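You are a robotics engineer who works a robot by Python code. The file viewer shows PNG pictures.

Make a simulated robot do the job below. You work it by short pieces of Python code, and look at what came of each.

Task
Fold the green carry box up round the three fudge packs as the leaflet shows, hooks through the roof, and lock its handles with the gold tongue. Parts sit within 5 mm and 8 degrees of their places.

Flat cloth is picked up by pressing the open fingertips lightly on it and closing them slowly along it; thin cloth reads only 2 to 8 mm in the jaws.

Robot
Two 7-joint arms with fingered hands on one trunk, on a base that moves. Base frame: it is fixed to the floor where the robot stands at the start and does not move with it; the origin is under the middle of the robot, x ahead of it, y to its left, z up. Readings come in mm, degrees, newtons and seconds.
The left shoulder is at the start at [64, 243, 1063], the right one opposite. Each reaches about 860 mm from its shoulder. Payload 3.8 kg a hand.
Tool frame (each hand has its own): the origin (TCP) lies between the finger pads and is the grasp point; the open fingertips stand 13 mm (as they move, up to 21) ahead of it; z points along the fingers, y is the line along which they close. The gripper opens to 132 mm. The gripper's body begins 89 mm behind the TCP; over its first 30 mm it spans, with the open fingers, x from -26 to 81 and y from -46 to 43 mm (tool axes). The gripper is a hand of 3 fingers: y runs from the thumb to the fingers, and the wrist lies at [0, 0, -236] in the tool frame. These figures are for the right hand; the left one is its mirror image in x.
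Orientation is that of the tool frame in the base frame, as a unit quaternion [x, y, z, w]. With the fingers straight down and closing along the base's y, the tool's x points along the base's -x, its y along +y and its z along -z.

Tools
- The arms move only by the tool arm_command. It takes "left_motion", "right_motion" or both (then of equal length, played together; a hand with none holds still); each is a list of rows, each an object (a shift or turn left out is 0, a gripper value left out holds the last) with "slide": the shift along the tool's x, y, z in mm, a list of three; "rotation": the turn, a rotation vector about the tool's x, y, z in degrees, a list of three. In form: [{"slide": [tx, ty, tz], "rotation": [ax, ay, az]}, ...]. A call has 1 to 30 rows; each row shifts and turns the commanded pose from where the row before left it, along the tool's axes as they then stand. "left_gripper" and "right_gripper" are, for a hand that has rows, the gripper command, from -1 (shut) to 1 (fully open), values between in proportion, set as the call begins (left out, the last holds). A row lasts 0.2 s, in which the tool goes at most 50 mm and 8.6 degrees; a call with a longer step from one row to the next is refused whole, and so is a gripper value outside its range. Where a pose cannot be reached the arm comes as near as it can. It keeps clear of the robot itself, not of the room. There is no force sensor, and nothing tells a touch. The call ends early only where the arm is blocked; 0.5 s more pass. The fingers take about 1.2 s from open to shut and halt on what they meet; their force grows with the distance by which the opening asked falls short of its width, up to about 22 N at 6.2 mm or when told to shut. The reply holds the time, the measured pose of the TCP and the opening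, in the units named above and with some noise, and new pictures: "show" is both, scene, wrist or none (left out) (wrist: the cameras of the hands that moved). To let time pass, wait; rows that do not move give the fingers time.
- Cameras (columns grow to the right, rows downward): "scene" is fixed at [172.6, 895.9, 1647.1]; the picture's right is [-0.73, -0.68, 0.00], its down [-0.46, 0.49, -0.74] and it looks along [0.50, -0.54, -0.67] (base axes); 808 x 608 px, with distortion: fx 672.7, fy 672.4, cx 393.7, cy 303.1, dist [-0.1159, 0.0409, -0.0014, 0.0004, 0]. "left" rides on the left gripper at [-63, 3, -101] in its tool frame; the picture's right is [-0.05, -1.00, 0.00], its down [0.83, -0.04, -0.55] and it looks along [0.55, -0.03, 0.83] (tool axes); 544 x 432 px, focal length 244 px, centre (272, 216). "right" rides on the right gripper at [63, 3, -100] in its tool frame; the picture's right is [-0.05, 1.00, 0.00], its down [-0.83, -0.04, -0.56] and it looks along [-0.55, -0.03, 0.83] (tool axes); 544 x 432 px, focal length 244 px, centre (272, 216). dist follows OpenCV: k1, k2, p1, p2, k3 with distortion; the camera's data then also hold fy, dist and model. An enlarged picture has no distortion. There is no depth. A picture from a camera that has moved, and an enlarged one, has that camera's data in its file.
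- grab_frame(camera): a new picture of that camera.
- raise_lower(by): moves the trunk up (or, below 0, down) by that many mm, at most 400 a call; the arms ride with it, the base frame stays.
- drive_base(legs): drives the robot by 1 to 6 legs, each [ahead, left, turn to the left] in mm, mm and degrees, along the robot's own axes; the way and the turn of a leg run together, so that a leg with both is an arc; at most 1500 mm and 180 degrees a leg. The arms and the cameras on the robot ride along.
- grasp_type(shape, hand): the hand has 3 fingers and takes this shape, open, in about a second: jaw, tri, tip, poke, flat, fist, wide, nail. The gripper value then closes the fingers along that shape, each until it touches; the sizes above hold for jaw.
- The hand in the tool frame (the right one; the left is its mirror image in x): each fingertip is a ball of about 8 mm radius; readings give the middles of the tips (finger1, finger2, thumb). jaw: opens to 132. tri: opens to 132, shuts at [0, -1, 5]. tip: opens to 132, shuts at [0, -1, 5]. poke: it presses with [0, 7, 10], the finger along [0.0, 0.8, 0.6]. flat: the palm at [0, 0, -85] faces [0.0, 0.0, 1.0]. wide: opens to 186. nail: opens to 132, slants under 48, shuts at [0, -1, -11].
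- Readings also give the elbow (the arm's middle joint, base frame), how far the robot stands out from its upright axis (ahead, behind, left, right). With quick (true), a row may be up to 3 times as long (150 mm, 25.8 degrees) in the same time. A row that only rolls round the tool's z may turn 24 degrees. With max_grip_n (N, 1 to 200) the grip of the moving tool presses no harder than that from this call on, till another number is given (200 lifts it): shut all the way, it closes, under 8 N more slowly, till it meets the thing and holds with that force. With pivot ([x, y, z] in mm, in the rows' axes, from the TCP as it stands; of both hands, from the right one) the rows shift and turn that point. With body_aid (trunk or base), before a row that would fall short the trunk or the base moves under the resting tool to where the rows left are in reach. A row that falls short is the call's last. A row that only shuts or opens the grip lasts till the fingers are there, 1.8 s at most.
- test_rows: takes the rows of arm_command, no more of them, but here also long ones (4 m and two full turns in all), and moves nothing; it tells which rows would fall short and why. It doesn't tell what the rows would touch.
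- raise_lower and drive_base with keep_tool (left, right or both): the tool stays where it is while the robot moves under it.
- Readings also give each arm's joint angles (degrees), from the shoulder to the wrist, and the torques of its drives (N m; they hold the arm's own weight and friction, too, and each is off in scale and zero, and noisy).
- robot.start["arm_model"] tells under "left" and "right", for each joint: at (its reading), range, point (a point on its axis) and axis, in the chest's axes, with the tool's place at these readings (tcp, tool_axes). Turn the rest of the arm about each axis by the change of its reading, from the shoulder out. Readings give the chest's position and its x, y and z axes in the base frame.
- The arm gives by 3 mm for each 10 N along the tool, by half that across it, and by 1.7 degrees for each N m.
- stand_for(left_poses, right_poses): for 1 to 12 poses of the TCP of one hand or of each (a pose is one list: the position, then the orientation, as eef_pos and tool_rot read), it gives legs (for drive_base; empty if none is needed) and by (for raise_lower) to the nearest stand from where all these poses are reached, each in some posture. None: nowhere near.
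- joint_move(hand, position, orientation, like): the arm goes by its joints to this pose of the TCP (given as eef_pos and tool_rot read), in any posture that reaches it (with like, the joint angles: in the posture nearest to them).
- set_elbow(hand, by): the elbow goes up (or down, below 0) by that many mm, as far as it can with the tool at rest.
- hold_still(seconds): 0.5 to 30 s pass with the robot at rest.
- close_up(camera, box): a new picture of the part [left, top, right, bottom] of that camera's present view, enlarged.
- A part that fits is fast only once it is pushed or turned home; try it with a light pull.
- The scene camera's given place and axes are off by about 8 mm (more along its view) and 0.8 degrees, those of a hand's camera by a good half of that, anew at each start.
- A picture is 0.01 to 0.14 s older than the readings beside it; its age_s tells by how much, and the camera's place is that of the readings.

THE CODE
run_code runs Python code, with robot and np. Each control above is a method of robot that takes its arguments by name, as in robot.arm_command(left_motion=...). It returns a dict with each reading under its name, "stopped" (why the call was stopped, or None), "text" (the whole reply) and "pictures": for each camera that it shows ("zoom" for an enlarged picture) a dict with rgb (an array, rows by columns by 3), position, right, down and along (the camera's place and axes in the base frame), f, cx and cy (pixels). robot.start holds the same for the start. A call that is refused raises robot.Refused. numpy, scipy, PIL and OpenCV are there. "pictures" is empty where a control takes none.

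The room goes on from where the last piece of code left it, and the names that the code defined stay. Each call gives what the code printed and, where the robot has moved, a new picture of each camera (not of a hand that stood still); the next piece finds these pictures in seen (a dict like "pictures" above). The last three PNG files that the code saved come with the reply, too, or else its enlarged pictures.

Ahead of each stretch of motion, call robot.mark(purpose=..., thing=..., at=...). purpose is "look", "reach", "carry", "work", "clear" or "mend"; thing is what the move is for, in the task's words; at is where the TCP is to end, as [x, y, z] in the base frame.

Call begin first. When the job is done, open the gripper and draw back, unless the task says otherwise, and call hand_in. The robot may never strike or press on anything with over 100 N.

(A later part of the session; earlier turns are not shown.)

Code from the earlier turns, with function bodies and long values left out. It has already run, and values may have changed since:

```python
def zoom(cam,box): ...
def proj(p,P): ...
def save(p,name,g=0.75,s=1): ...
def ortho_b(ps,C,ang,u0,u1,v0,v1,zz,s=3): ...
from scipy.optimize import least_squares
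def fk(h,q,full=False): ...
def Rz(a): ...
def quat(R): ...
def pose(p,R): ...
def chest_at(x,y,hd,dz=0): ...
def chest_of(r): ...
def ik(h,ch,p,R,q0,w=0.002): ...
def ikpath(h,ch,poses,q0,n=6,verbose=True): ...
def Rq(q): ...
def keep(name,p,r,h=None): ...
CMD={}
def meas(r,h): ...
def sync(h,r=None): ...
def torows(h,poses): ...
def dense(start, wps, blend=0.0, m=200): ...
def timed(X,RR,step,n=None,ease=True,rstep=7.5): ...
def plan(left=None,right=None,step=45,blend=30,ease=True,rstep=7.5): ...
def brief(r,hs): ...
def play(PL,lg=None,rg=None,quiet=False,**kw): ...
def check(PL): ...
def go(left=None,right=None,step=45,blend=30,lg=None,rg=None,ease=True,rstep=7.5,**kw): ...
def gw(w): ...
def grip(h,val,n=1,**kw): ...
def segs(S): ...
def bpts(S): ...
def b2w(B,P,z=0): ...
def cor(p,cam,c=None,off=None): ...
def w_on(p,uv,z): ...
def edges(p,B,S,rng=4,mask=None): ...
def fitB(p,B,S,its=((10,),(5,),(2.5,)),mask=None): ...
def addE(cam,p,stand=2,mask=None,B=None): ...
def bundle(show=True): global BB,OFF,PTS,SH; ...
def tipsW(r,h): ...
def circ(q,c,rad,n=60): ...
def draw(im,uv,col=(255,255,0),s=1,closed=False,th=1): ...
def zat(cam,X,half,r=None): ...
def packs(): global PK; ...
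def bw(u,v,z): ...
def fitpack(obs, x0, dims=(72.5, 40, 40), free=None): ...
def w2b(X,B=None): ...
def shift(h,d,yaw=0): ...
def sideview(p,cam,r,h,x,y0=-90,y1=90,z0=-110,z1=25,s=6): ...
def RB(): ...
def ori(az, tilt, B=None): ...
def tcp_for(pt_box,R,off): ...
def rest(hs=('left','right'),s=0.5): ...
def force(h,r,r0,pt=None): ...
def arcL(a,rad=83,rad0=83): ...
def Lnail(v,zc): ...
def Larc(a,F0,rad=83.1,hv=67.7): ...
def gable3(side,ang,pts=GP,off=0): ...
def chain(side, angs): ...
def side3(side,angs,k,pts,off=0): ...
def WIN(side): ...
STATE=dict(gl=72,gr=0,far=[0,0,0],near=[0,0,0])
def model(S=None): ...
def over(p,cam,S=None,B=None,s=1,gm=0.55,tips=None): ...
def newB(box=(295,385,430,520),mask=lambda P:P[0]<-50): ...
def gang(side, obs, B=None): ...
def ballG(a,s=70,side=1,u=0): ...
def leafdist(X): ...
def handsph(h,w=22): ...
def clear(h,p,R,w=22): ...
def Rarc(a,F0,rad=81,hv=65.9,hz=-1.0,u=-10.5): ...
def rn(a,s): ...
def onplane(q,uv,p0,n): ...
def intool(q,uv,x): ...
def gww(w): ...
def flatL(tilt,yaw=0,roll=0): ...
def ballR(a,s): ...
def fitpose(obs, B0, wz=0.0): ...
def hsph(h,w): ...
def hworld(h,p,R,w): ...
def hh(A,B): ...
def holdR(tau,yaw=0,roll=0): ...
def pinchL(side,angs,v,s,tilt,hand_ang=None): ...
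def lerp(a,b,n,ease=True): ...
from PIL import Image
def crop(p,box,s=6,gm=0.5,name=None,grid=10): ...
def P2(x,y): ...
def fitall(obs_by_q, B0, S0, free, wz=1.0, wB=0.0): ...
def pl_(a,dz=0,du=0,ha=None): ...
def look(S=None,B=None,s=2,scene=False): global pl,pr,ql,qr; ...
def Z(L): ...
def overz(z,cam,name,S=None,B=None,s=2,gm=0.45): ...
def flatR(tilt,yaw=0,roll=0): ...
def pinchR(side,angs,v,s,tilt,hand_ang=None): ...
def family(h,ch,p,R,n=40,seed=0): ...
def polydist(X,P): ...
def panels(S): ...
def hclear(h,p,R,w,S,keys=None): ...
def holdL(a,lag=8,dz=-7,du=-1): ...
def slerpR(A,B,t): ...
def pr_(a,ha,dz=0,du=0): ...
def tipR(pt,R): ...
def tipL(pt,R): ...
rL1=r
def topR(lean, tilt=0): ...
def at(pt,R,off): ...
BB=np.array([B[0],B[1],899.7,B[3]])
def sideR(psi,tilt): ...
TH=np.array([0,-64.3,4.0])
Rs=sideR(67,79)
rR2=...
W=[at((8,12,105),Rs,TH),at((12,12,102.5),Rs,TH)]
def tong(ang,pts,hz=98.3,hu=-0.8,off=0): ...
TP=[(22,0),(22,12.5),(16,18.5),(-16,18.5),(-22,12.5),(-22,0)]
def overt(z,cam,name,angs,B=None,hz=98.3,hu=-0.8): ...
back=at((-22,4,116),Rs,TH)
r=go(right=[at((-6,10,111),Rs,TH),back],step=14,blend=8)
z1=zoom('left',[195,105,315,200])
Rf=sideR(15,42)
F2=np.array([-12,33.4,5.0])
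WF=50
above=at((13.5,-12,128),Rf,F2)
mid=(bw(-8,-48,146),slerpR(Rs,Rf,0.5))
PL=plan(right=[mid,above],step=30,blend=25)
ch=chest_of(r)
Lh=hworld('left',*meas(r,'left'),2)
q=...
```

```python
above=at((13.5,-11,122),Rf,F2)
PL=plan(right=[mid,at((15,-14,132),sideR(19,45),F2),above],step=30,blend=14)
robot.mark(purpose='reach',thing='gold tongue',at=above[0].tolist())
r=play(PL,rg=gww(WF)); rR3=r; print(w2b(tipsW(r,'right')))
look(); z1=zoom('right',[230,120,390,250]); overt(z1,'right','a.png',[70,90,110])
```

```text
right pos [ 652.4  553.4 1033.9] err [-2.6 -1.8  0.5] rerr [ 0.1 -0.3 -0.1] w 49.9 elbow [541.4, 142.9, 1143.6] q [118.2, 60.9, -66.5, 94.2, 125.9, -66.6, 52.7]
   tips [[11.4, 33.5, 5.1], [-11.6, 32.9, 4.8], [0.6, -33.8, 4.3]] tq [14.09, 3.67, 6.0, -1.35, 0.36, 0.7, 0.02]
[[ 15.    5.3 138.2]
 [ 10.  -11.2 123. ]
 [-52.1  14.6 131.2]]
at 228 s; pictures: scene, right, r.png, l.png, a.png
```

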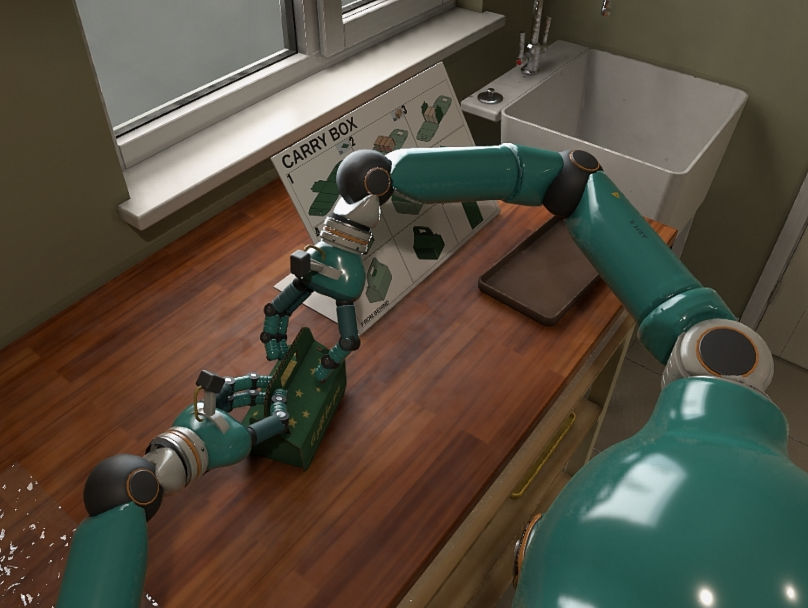

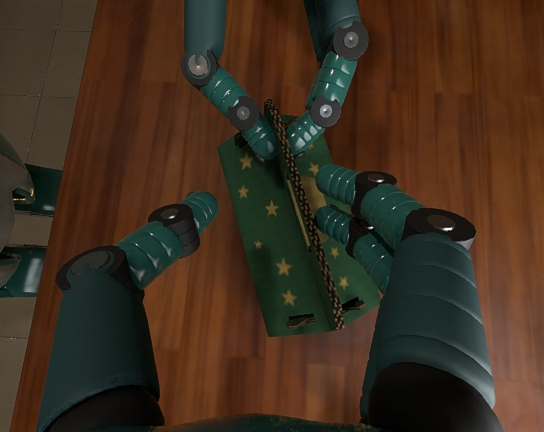

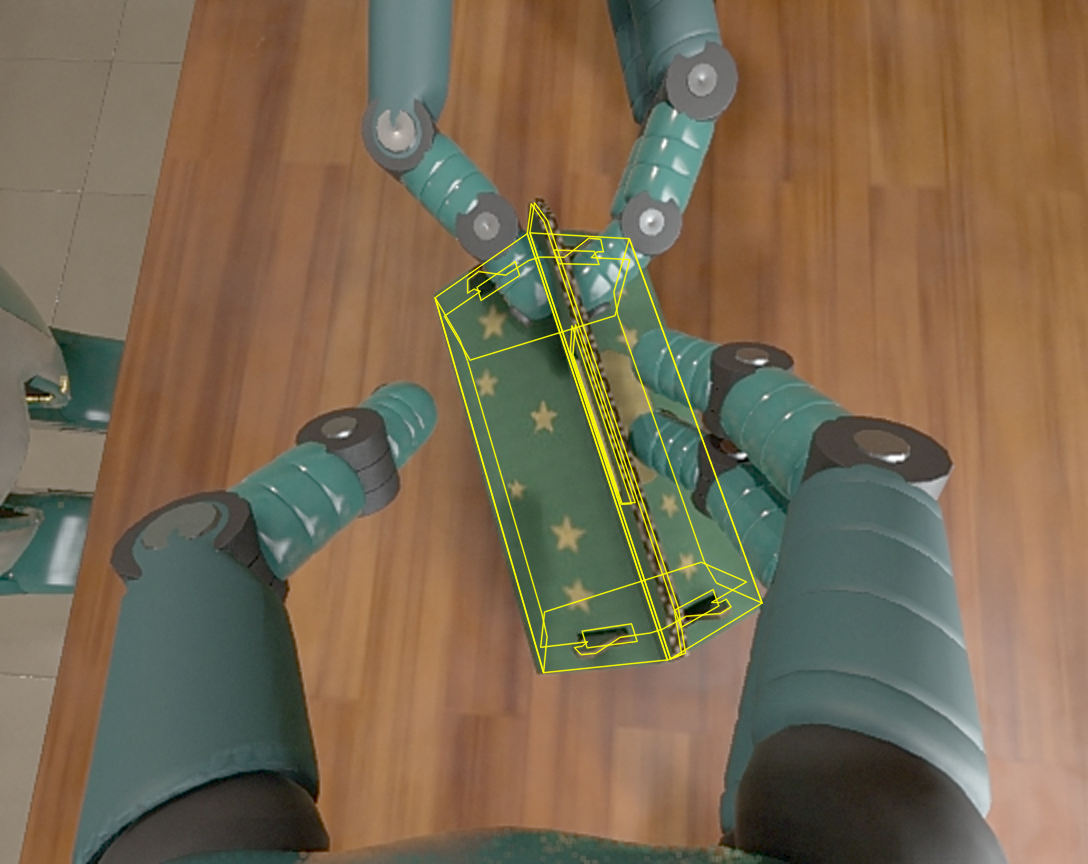

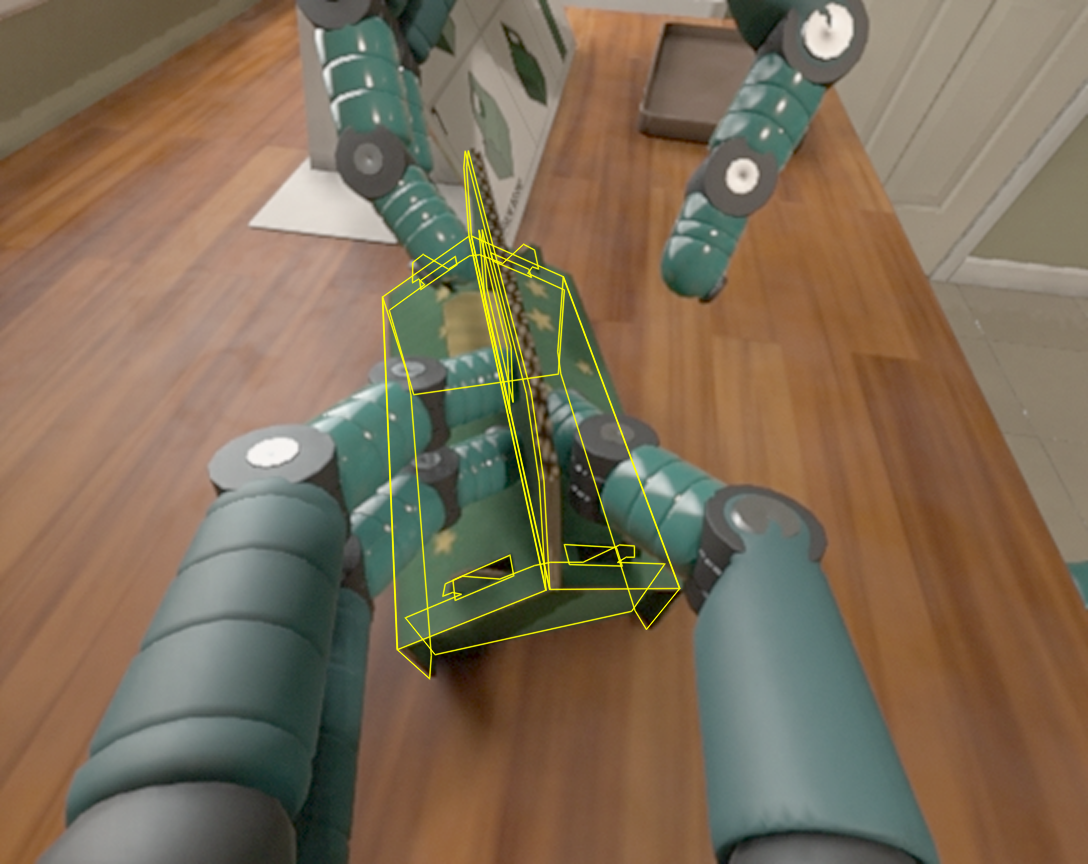

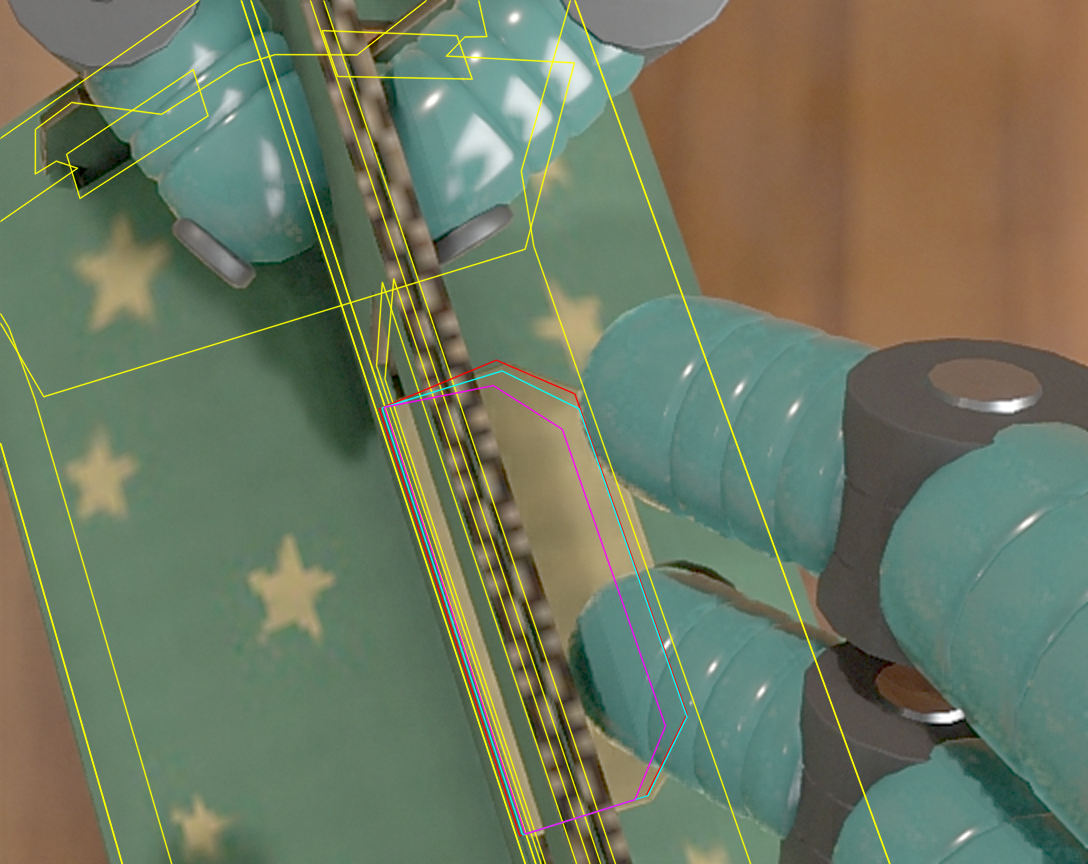

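```python
W=[at((16.5,-11,112),Rf,F2),at((17,-11,98),Rf,F2)]
robot.mark(purpose='work',thing='gold tongue',at=W[-1][0].tolist())
r=go(right=W,step=5,blend=5)
print(w2b(tipsW(r,'right'))[1],'R',force('right',r,rR3,F2),'L',force('left',r,rL1))
z1=zoom('right',[230,120,390,250]); overt(z1,'right','a.png',[90,110,130],B=BB+[0.9,0.4,0,0])
z2=zoom('left',[195,105,315,200]); overt(z2,'left','b.png',[90,110,130],B=BB+[-1.5,-0.7,0,0])
```

```text
right pos [ 658.7  554.5 1010.8] err [ 0.6 -2.2  1.4] rerr [ 0.2 -0.5 -0.1] w 49.9 elbow [542.0, 141.6, 1136.0] q [116.5, 60.8, -68.2, 94.7, 125.1, -64.0, 51.0]
   tips [[11.4, 33.5, 5.1], [-11.6, 32.9, 4.8], [0.6, -33.8, 4.3]] tq [12.55, 3.76, 5.18, -1.06, 0.16, 0.03, 0.02]
[ 16.2 -13.  100. ] R [1.3 1.3 2. ] L [ 4.1 -0.7 12.6]
at 229 s; pictures: scene, right, a.png, b.png
```

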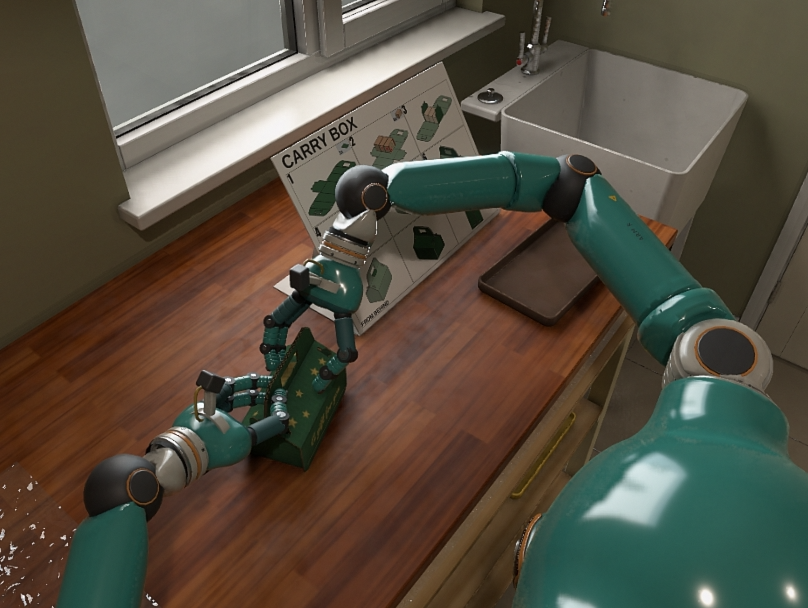

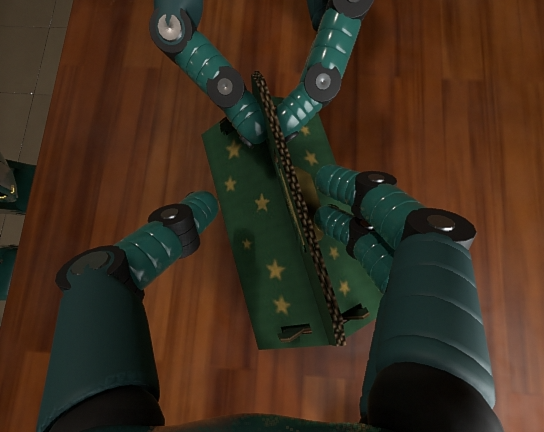

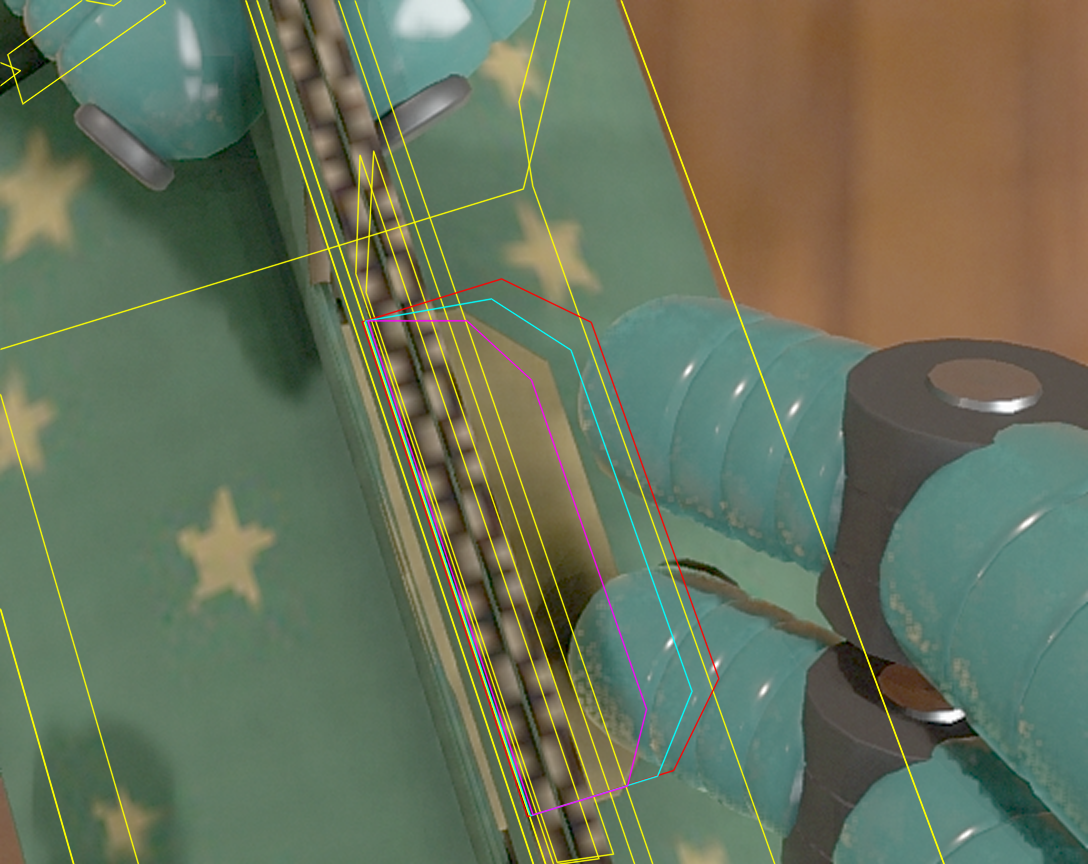

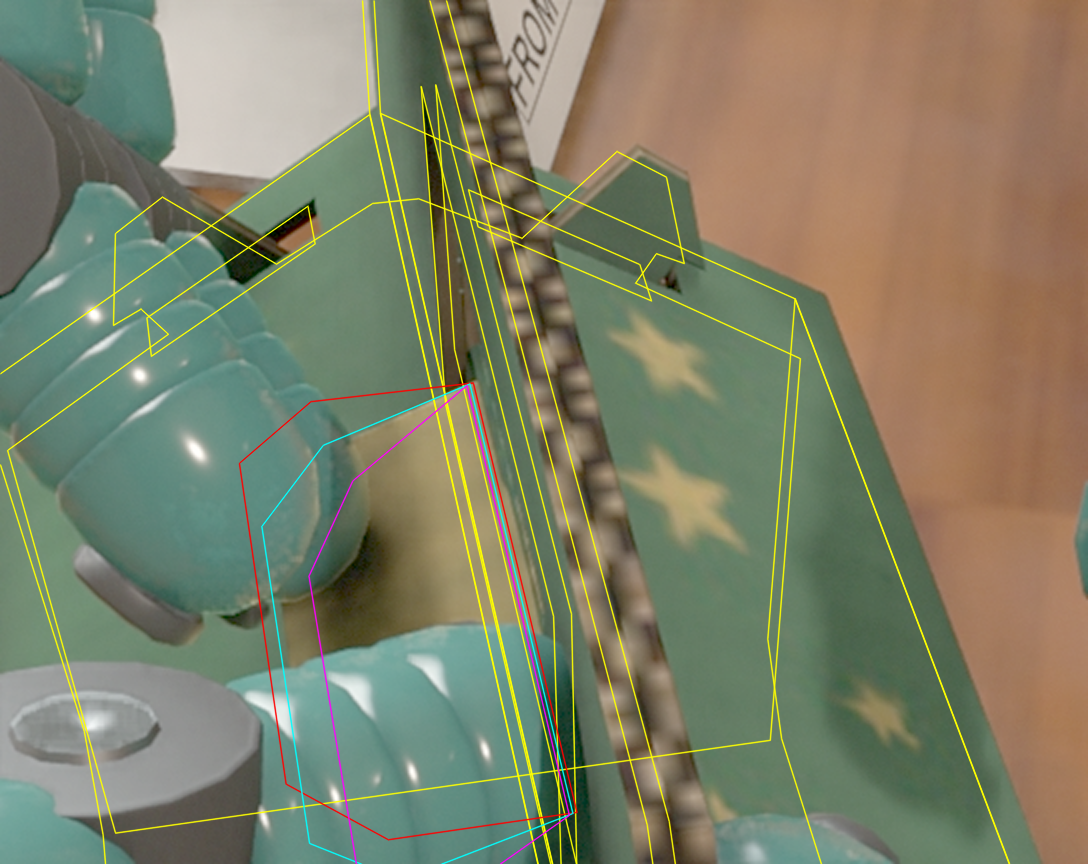

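```python
p,R=meas(r,'left'); print(w2b(p),w2b(CMD['left'][0]))
upL=(p+RB()@[0,0,3.0],CMD['left'][1])
upR=at((26,-34,140),Rf,F2)
robot.mark(purpose='clear',thing='gold tongue',at=upR[0].tolist())
r=go(left=[upL],right=[at((19,-14,115),Rf,F2),upR],step=10,blend=10)
print('L',force('left',r,rL1),w2b(meas(r,'left')[0]))
z2=zoom('left',[195,105,315,200]); overt(z2,'left','b.png',[90,110,130],B=BB+[-1.0,-0.5,0,0]); save(z2,'a.png',0.45,2)
z3=zoom('left',[190,255,350,345]); save(z3,'c.png',0.4,2)
```

```text
[ -0.8  48.2 113.3] [ -2.7  48.1 104.7]
left pos [ 649.4  602.  1016.9] err [-0.4 -1.   0.9] rerr [-0.1  0.2 -0. ] w 0.0 elbow [388.7, 1013.0, 1031.4] q [78.5, 73.3, -35.7, 110.8, 126.0, -46.2, 48.8]
   tips [[-12.1, 9.9, 5.4], [11.7, 9.8, 3.8], [0.3, -5.5, 4.4]] tq [13.23, 7.22, 8.53, 0.28, 0.66, 1.09, -0.01]
right pos [ 674.7  539.  1051.1] err [-1.7 -1.1 -0.3] rerr [ 0.2 -0.3 -0.2] w 50.0 elbow [540.9, 146.1, 1146.7] q [119.2, 60.8, -65.6, 88.0, 127.9, -71.2, 48.9]
   tips [[11.4, 33.5, 5.1], [-11.6, 32.9, 4.8], [0.6, -33.8, 4.3]] tq [14.46, 4.15, 6.07, -1.09, 0.42, 0.69, 0.0]
L [ 0.2 -0.5 -3. ] [ -1.6  47.5 117.2]
at 231 s; pictures: scene, right, left, b.png, a.png, c.png
```

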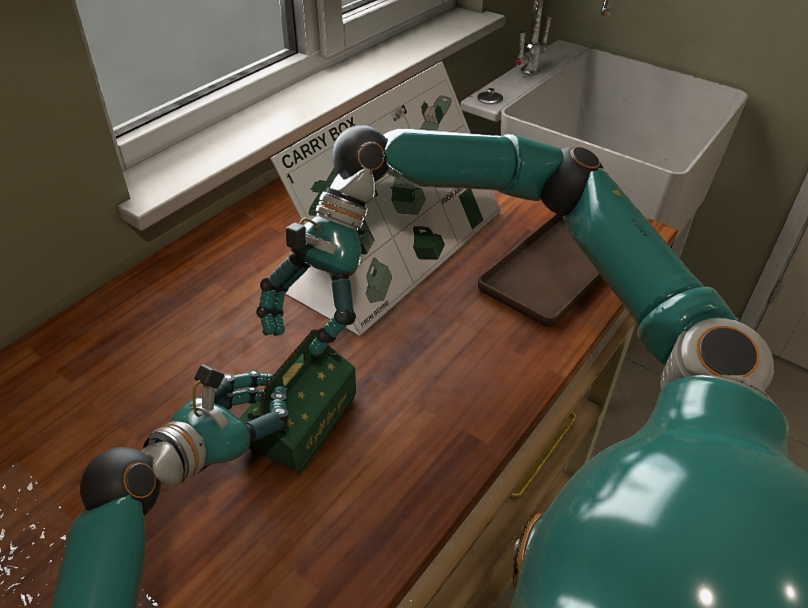

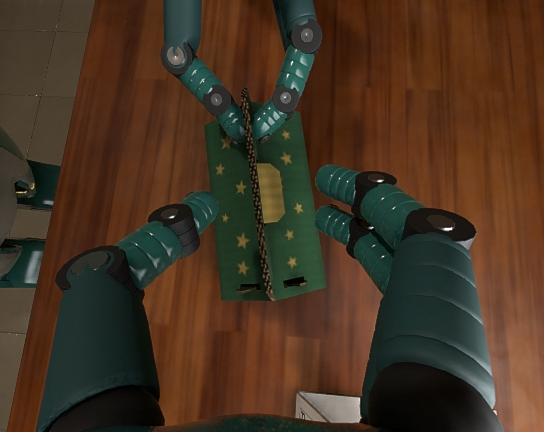

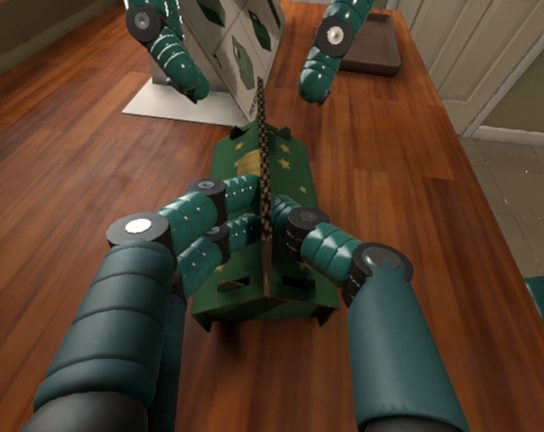

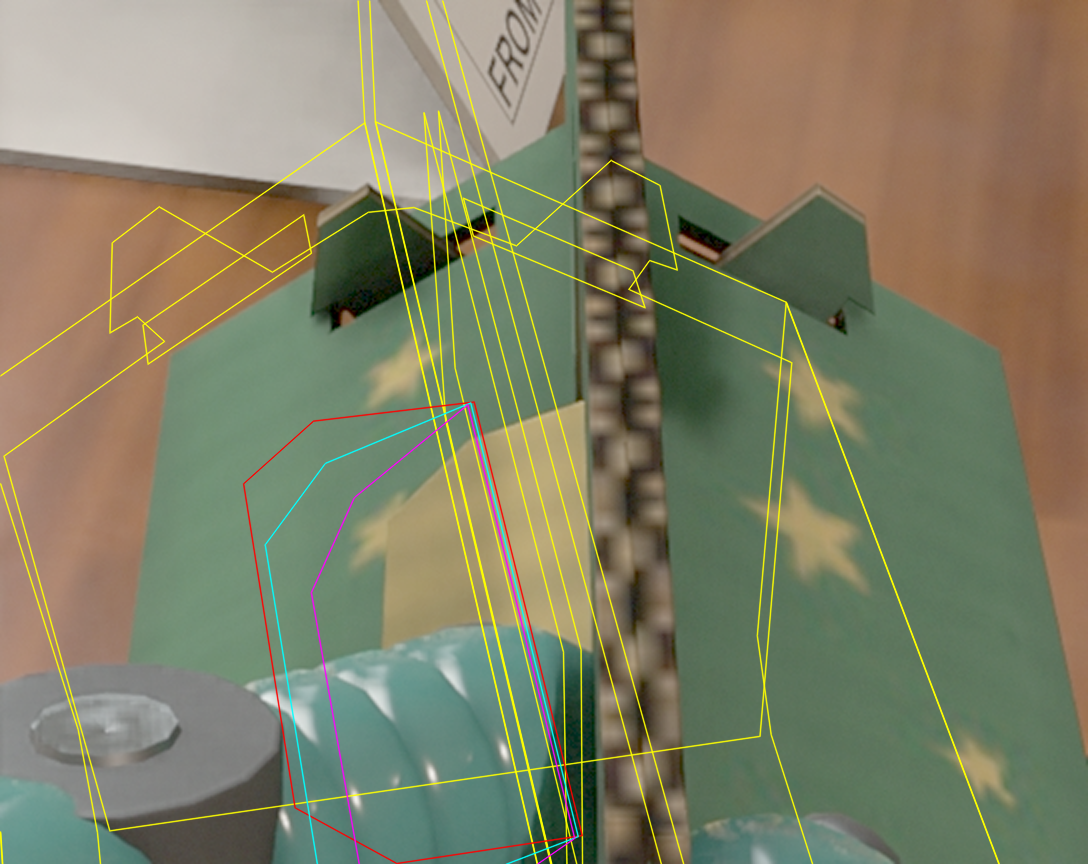

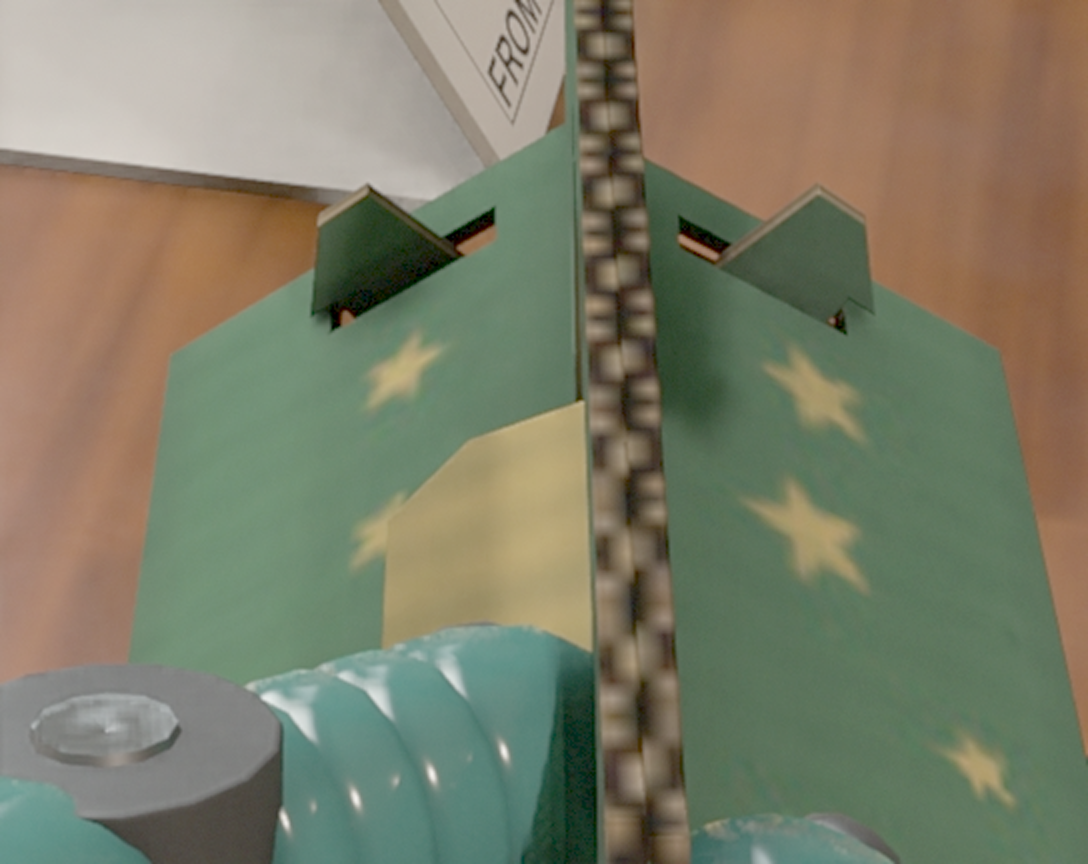

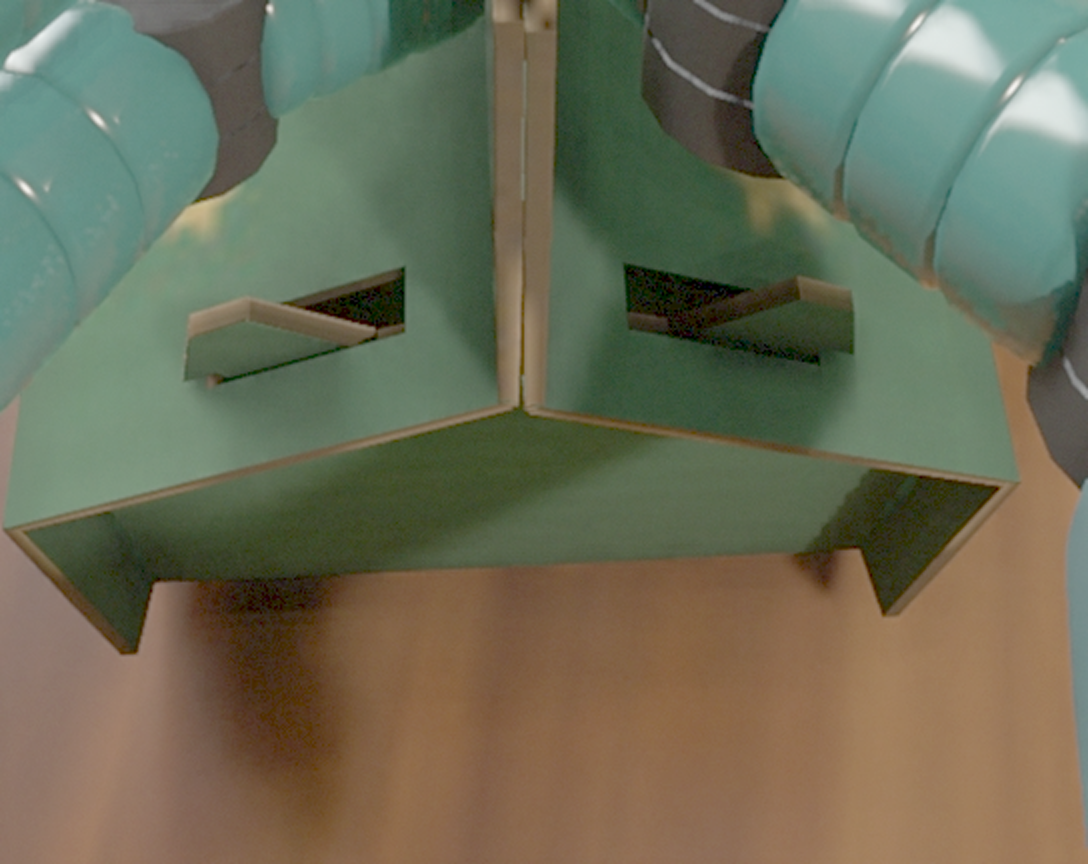

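```python
z4=zoom('right',[195,85,340,310]); save(z4,'a.png',0.45,2)
z5=zoom('right',[235,150,305,235]); save(z5,'b.png',0.45,2)
```

```text
at 231 s; pictures: a.png, b.png
```

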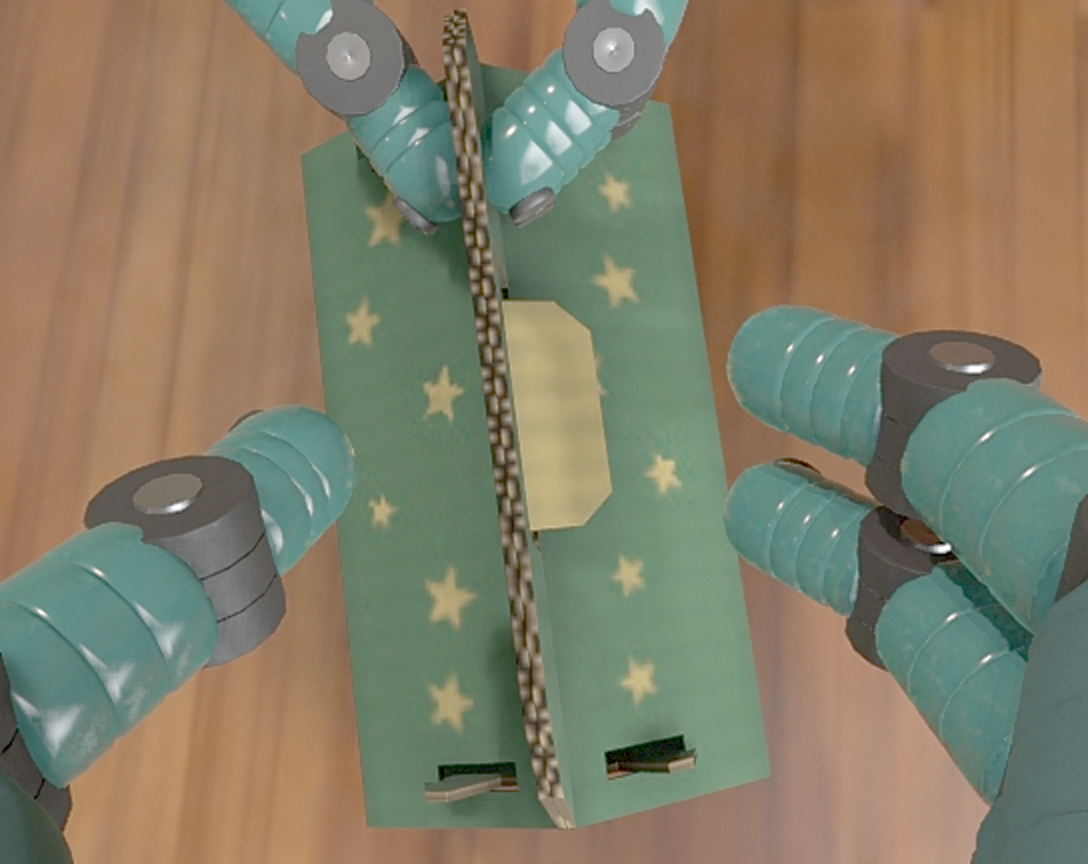

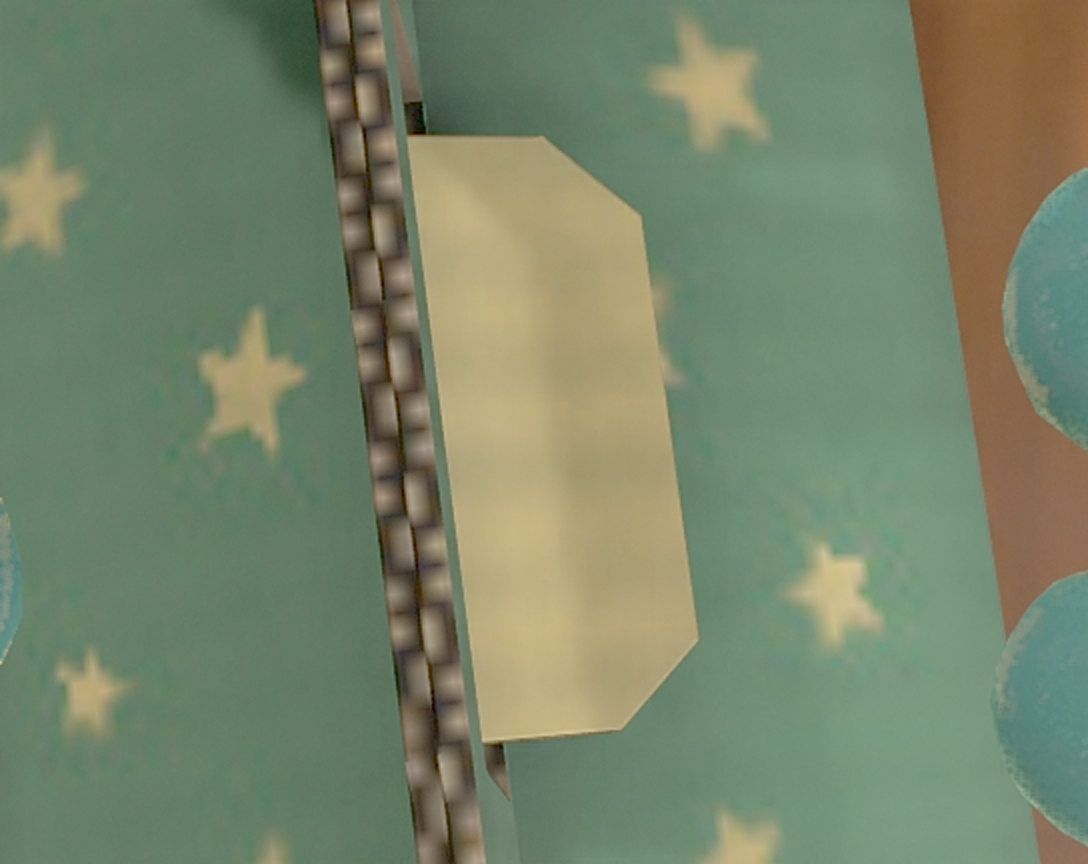

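```python
OR=Z([(('near',1,(78.4,0),.8),(301,156)),(('far',1,(78.4,0),.8),(667,103)),(('near',1,(-78.4,0),.8),(367,826)),(('far',1,(-78.4,0),.8),(770,777)),(('far',1,(-78.4,50.6),0),(570,827)),(('far',1,(78.4,50.6),.8),(482,65))])
OL2=Z([(('far',1,(-78.4,0),.8),(171,354)),(('near',1,(-78.4,0),.8),(1001,350)),(('gr',(21.5,86),-.8),(370,190)),(('gr',(-21.5,86),-.8),(818,190))])
OL3=Z([(('far',1,(78.4,0),.8),(4,526)),(('near',1,(78.4,0),.8),(1019,482)),(('far',0,(78.4,8.2),0),(128,654)),(('near',0,(78.4,8.2),0),(891,615)),(('far',1,(78.4,50.6),0),(510,407)),(('near',1,(78.4,50.6),0),(535,409))])
S=dict(STATE); S['far']=[90,147,90]; S['near']=[90,147,90]
Br,Sr,res=fitall([(cor(z4,'right'),OR)],BB+[-9,0,0,-11],S,[],wz=0.2); print(Br,res)
Bl,Sl,res=fitall([(cor(z2,'left'),OL2),(cor(z3,'left'),OL3)],Br,S,[('far',0),('near',0),('far',1),('near',1)],wz=0.2); print(Bl,Sl,res)
def ft(x):
    ang,hz,hu,w,a1,w2,a2=x; res=[]
    ql_=cor(z2,'left'); qr_=cor(z5,'right')
    for q,Bx,pt,uv in [(ql_,Bl,(-w,a1),(470,440)),(ql_,Bl,(-w2,a2),(390,519)),(qr_,Br,(w,a1),(544,137)),(qr_,Br,(w2,a2),(642,216)),(qr_,Br,(-w2,a2),(699,639)),(qr_,Br,(-w,a1),(621,729))]:
        X=b2w(Bx,tong(ang,[pt],hz,hu,0.8)); res+=list((proj(q,X)[0]-P2(*uv))*np.linalg.norm(X[0]-q['position'])/q['f'])
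    for q,Bx,v,uv in [(ql_,Bl,-w,(584,401)),(qr_,Br,w,(408,135)),(qr_,Br,-w,(483,741))]:
        X=b2w(Bx,tong(ang,[(v,0),(v,a1)],hz,hu,0.8)); U=proj(q,X); d=U[1]-U[0]; d/=np.linalg.norm(d); e=P2(*uv)-U[0]
        res.append(2*(d[0]*e[1]-d[1]*e[0])*np.linalg.norm(X[0]-q['position'])/q['f'])
    return np.r_[res,0.3*(hz-99.5),0.3*(hu+0.8),0.3*(a2-18.5)]
s=least_squares(ft,[110,99.5,-0.8,22,12.5,16,18.5]); print(s.x,np.round(s.fun,1))
```

```text
[666.  558.6 904.9  16.3] [ 1.8 -0.2 -0.5  1.1  0.5  0.5  0.   0.1 -0.3 -0.2 -1.4 -1.2]
[663.  558.6 899.7  16.6] {'gl': 89, 'gr': 89, 'far': [np.float64(88.55530586739042), np.float64(146.22446098361644), 90], 'near': [np.float64(89.062161278003), np.float64(147.8592904286153), 90]} [-0.4 -1.3  0.3 -1.1 -0.2 -0.   0.2  0.   0.9  1.1 -0.9  0.9  1.  -1.6 -1.3 -1.4 -0.7  1.7  0.9  1.7]
[111.8  98.3  -1.1  22.6  12.4  16.4  19.3] [ 0.5  1.   0.5  1.  -0.  -2.2 -0.1 -2.   0.1 -1.3  0.2 -1.2  2.6  4.3  2.6 -0.4 -0.1  0.2]
at 231 s; pictures: none, as the robot has not moved
```

```python
BB=np.array([663.5,558.5,899.7,16.5])
robot.mark(purpose='clear',thing='handles of the carry box',at=shift('left',(0,0,-3.5))[0].tolist())
r=go(left=[shift('left',(0,0,-3.5))],step=2); print('L',force('left',r,rL1),w2b(meas(r,'left')[0]))
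r=grip('left',gw(44))
z2=zoom('left',[195,105,345,220]); save(z2,'a.png',0.45,2)
z3=zoom('left',[185,225,355,345]); save(z3,'c.png',0.4,2)
z4=zoom('right',[195,85,340,310]); save(z4,'b.png',0.45,2)
```

```text
left pos [ 649.5  602.6 1012.7] err [-0.3 -0.4  0.2] rerr [0.  0.2 0.1] w 0.0 elbow [388.6, 1012.0, 1030.6] q [77.8, 73.3, -35.6, 110.9, 126.1, -46.1, 48.2]
   tips [[-12.1, 9.9, 5.4], [11.7, 9.8, 3.8], [0.3, -5.5, 4.4]] tq [11.98, 7.89, 8.29, 0.92, 0.68, 0.93, -0.08]
L [ 1.2 -1.3 -2.5] [ -0.9  46.3 113. ]
left pos [ 649.3  602.4 1013. ] err [-0.5 -0.6  0.5] rerr [-0.1  0.2  0.2] w 43.6 elbow [388.6, 1012.0, 1030.6] q [77.8, 73.3, -35.5, 110.9, 126.1, -46.1, 48.2]
   tips [[-11.9, 30.2, 5.2], [12.4, 30.3, 4.6], [-0.5, -31.2, 3.2]] tq [11.44, 7.02, 7.05, 0.66, 0.37, 0.65, -0.03]
at 233 s; pictures: scene, left, a.png, c.png, b.png
```

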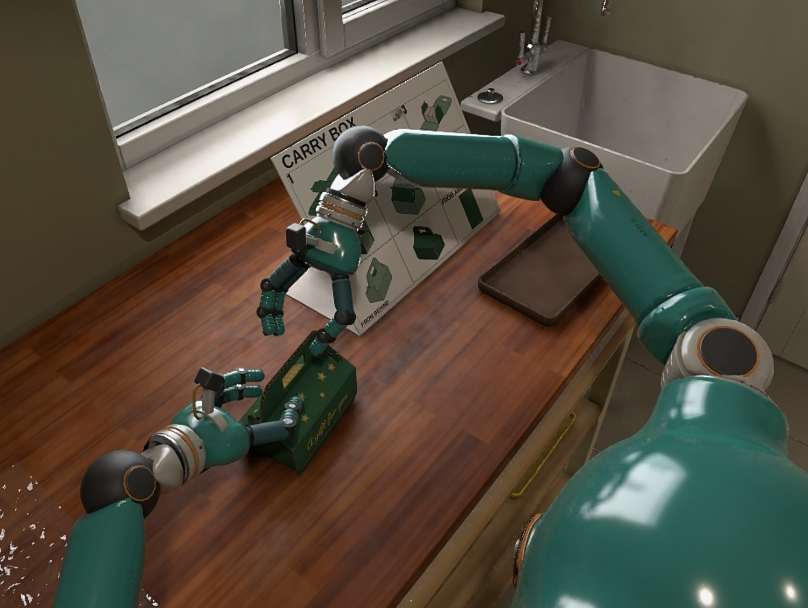

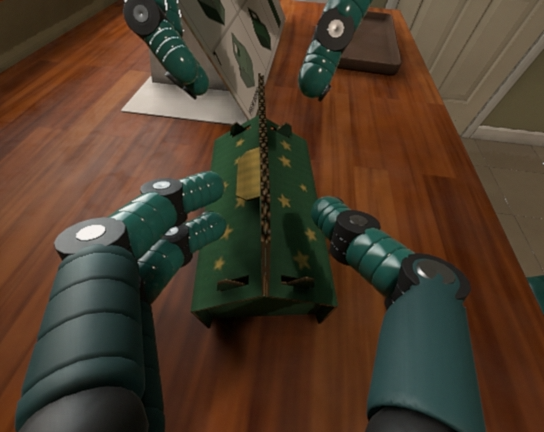

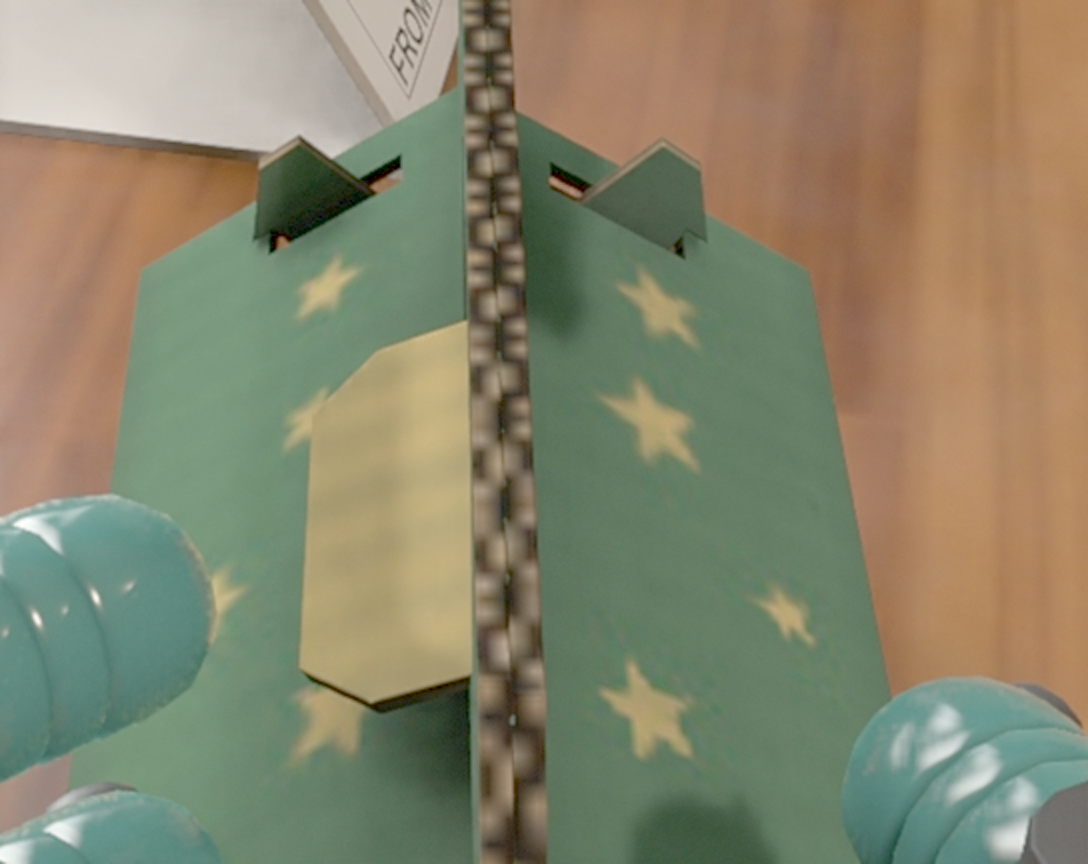

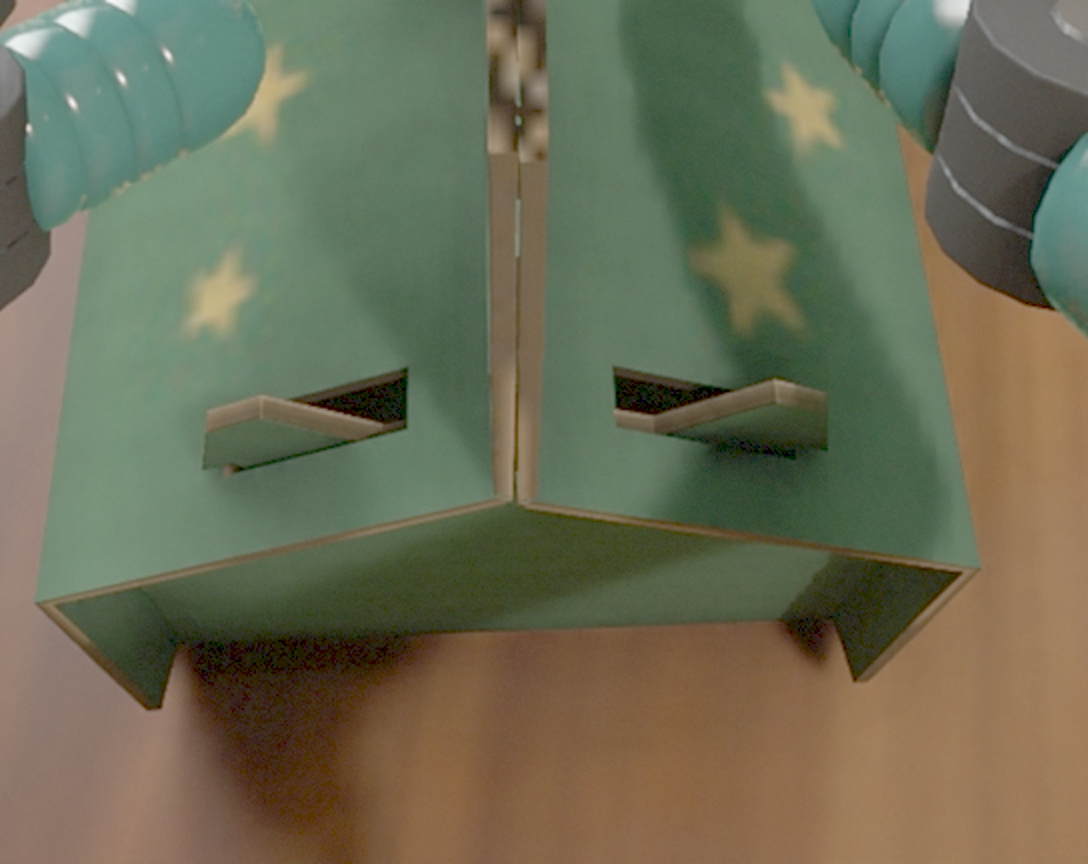

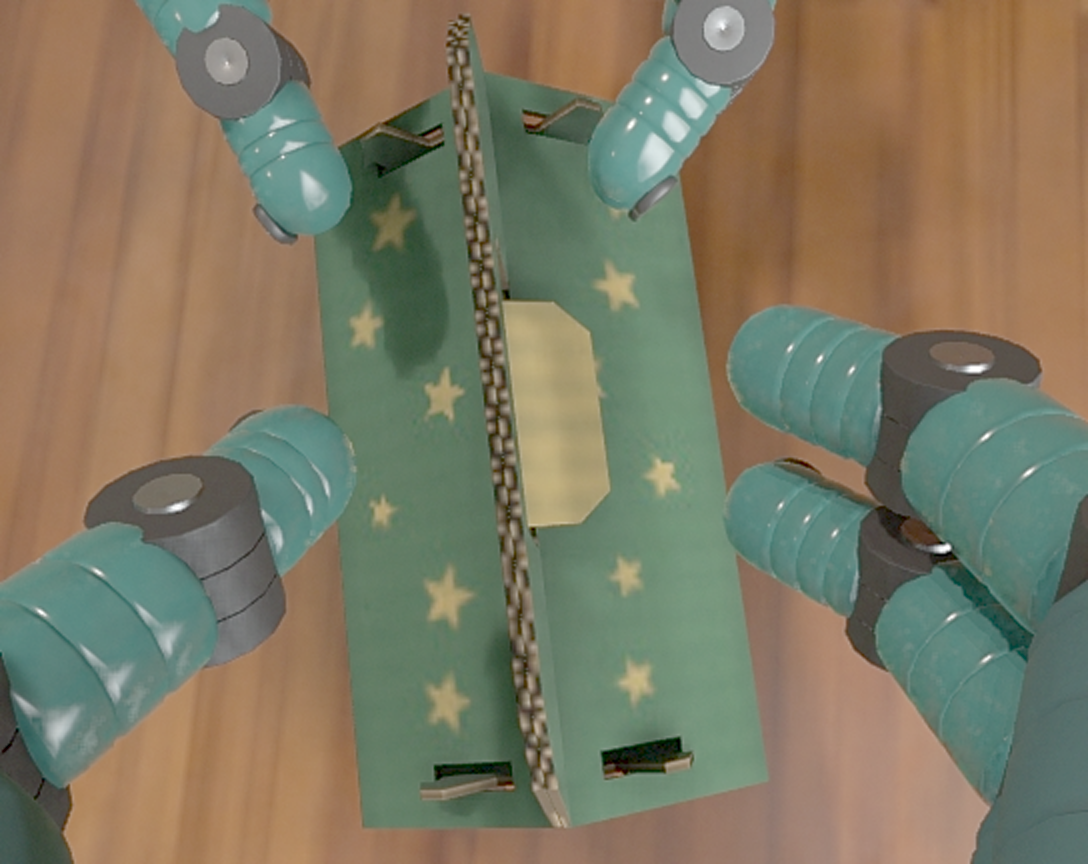

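```python
OL2=Z([(('far',1,(-78.4,0),.8),(141,271)),(('near',1,(-78.4,0),.8),(808,270)),(('gr',(21.5,86),-.8),(299,142)),(('gr',(-21.5,86),-.8),(662,144))])
OL3=Z([(('far',1,(78.4,0),.8),(38,602)),(('near',1,(78.4,0),.8),(980,568)),(('far',0,(78.4,8.2),0),(155,709)),(('near',0,(78.4,8.2),0),(861,681)),(('far',1,(78.4,50.6),0),(506,500)),(('near',1,(78.4,50.6),0),(527,502)),(('far',2,(66.3,35.3),0),(503,153)),(('near',2,(66.3,35.3),0),(533,162)),(('gl',(21.5,86),.8),(261,418)),(('gl',(-21.5,86),.8),(775,402))])
Bl,Sl,res=fitall([(cor(z2,'left'),OL2),(cor(z3,'left'),OL3)],BB,S,[('far',0),('near',0),('far',1),('near',1),('far',2),('near',2),('gl',),('gr',)],wz=0.2); print(Bl,Sl,res)
def ft(x):
    ang,hz,w,a1,w2,a2=x; res=[]; q=cor(z2,'left'); hu=-0.9
    for pt,uv in [((-w,a1),(381,351)),((-w2,a2),(314,418)),((w2,a2),(301,668)),((w,a1),(372,704))]:
        X=b2w(Bl,tong(ang,[pt],hz,hu,0.8)); res+=list((proj(q,X)[0]-P2(*uv))*np.linalg.norm(X[0]-q['position'])/q['f'])
    for v,uv in [(-w,(466,321)),(w,(470,677))]:
        X=b2w(Bl,tong(ang,[(v,0),(v,a1)],hz,hu,0.8)); U=proj(q,X); d=U[1]-U[0]; d/=np.linalg.norm(d); e=P2(*uv)-U[0]
        res.append(2*(d[0]*e[1]-d[1]*e[0])*np.linalg.norm(X[0]-q['position'])/q['f'])
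    return np.r_[res,0.1*(hz-99)]
s=least_squares(ft,[110,99.5,22,12.5,16,18.5]); print(s.x,np.round(s.fun,1))
z6=zoom('left',[125,0,290,125]); save(z6,'a.png',0.6,2)
z7=zoom('scene',[345,240,410,320]); save(z7,'b.png',0.6,2)
```

```text
[662.8 558.3 899.   16.2] {'gl': np.float64(89.27834521610488), 'gr': np.float64(88.71366777262006), 'far': [np.float64(88.84867752520294), np.float64(147.1636119440653), np.float64(89.69022282835348)], 'near': [np.float64(89.31593920753858), np.float64(148.89846603301052), np.float64(90.1149368723099)]} [ 0.  -0.2 -0.   0.1  0.  -0.  -0.   0.   0.   0.  -0.1 -0.1 -0.1  0.  -0.1 -0.1 -0.1 -0.   0.1  0.2  0.   0.1  0.   0.1  0.2 -0.   0.1  0. ]
[113.5  98.9  22.2  12.6  15.8  19.7] [-0.1 -0.  -0.  -0.   0.  -0.   0.1  0.   0.  -0.  -0. ]
at 233 s; pictures: a.png, b.png
```

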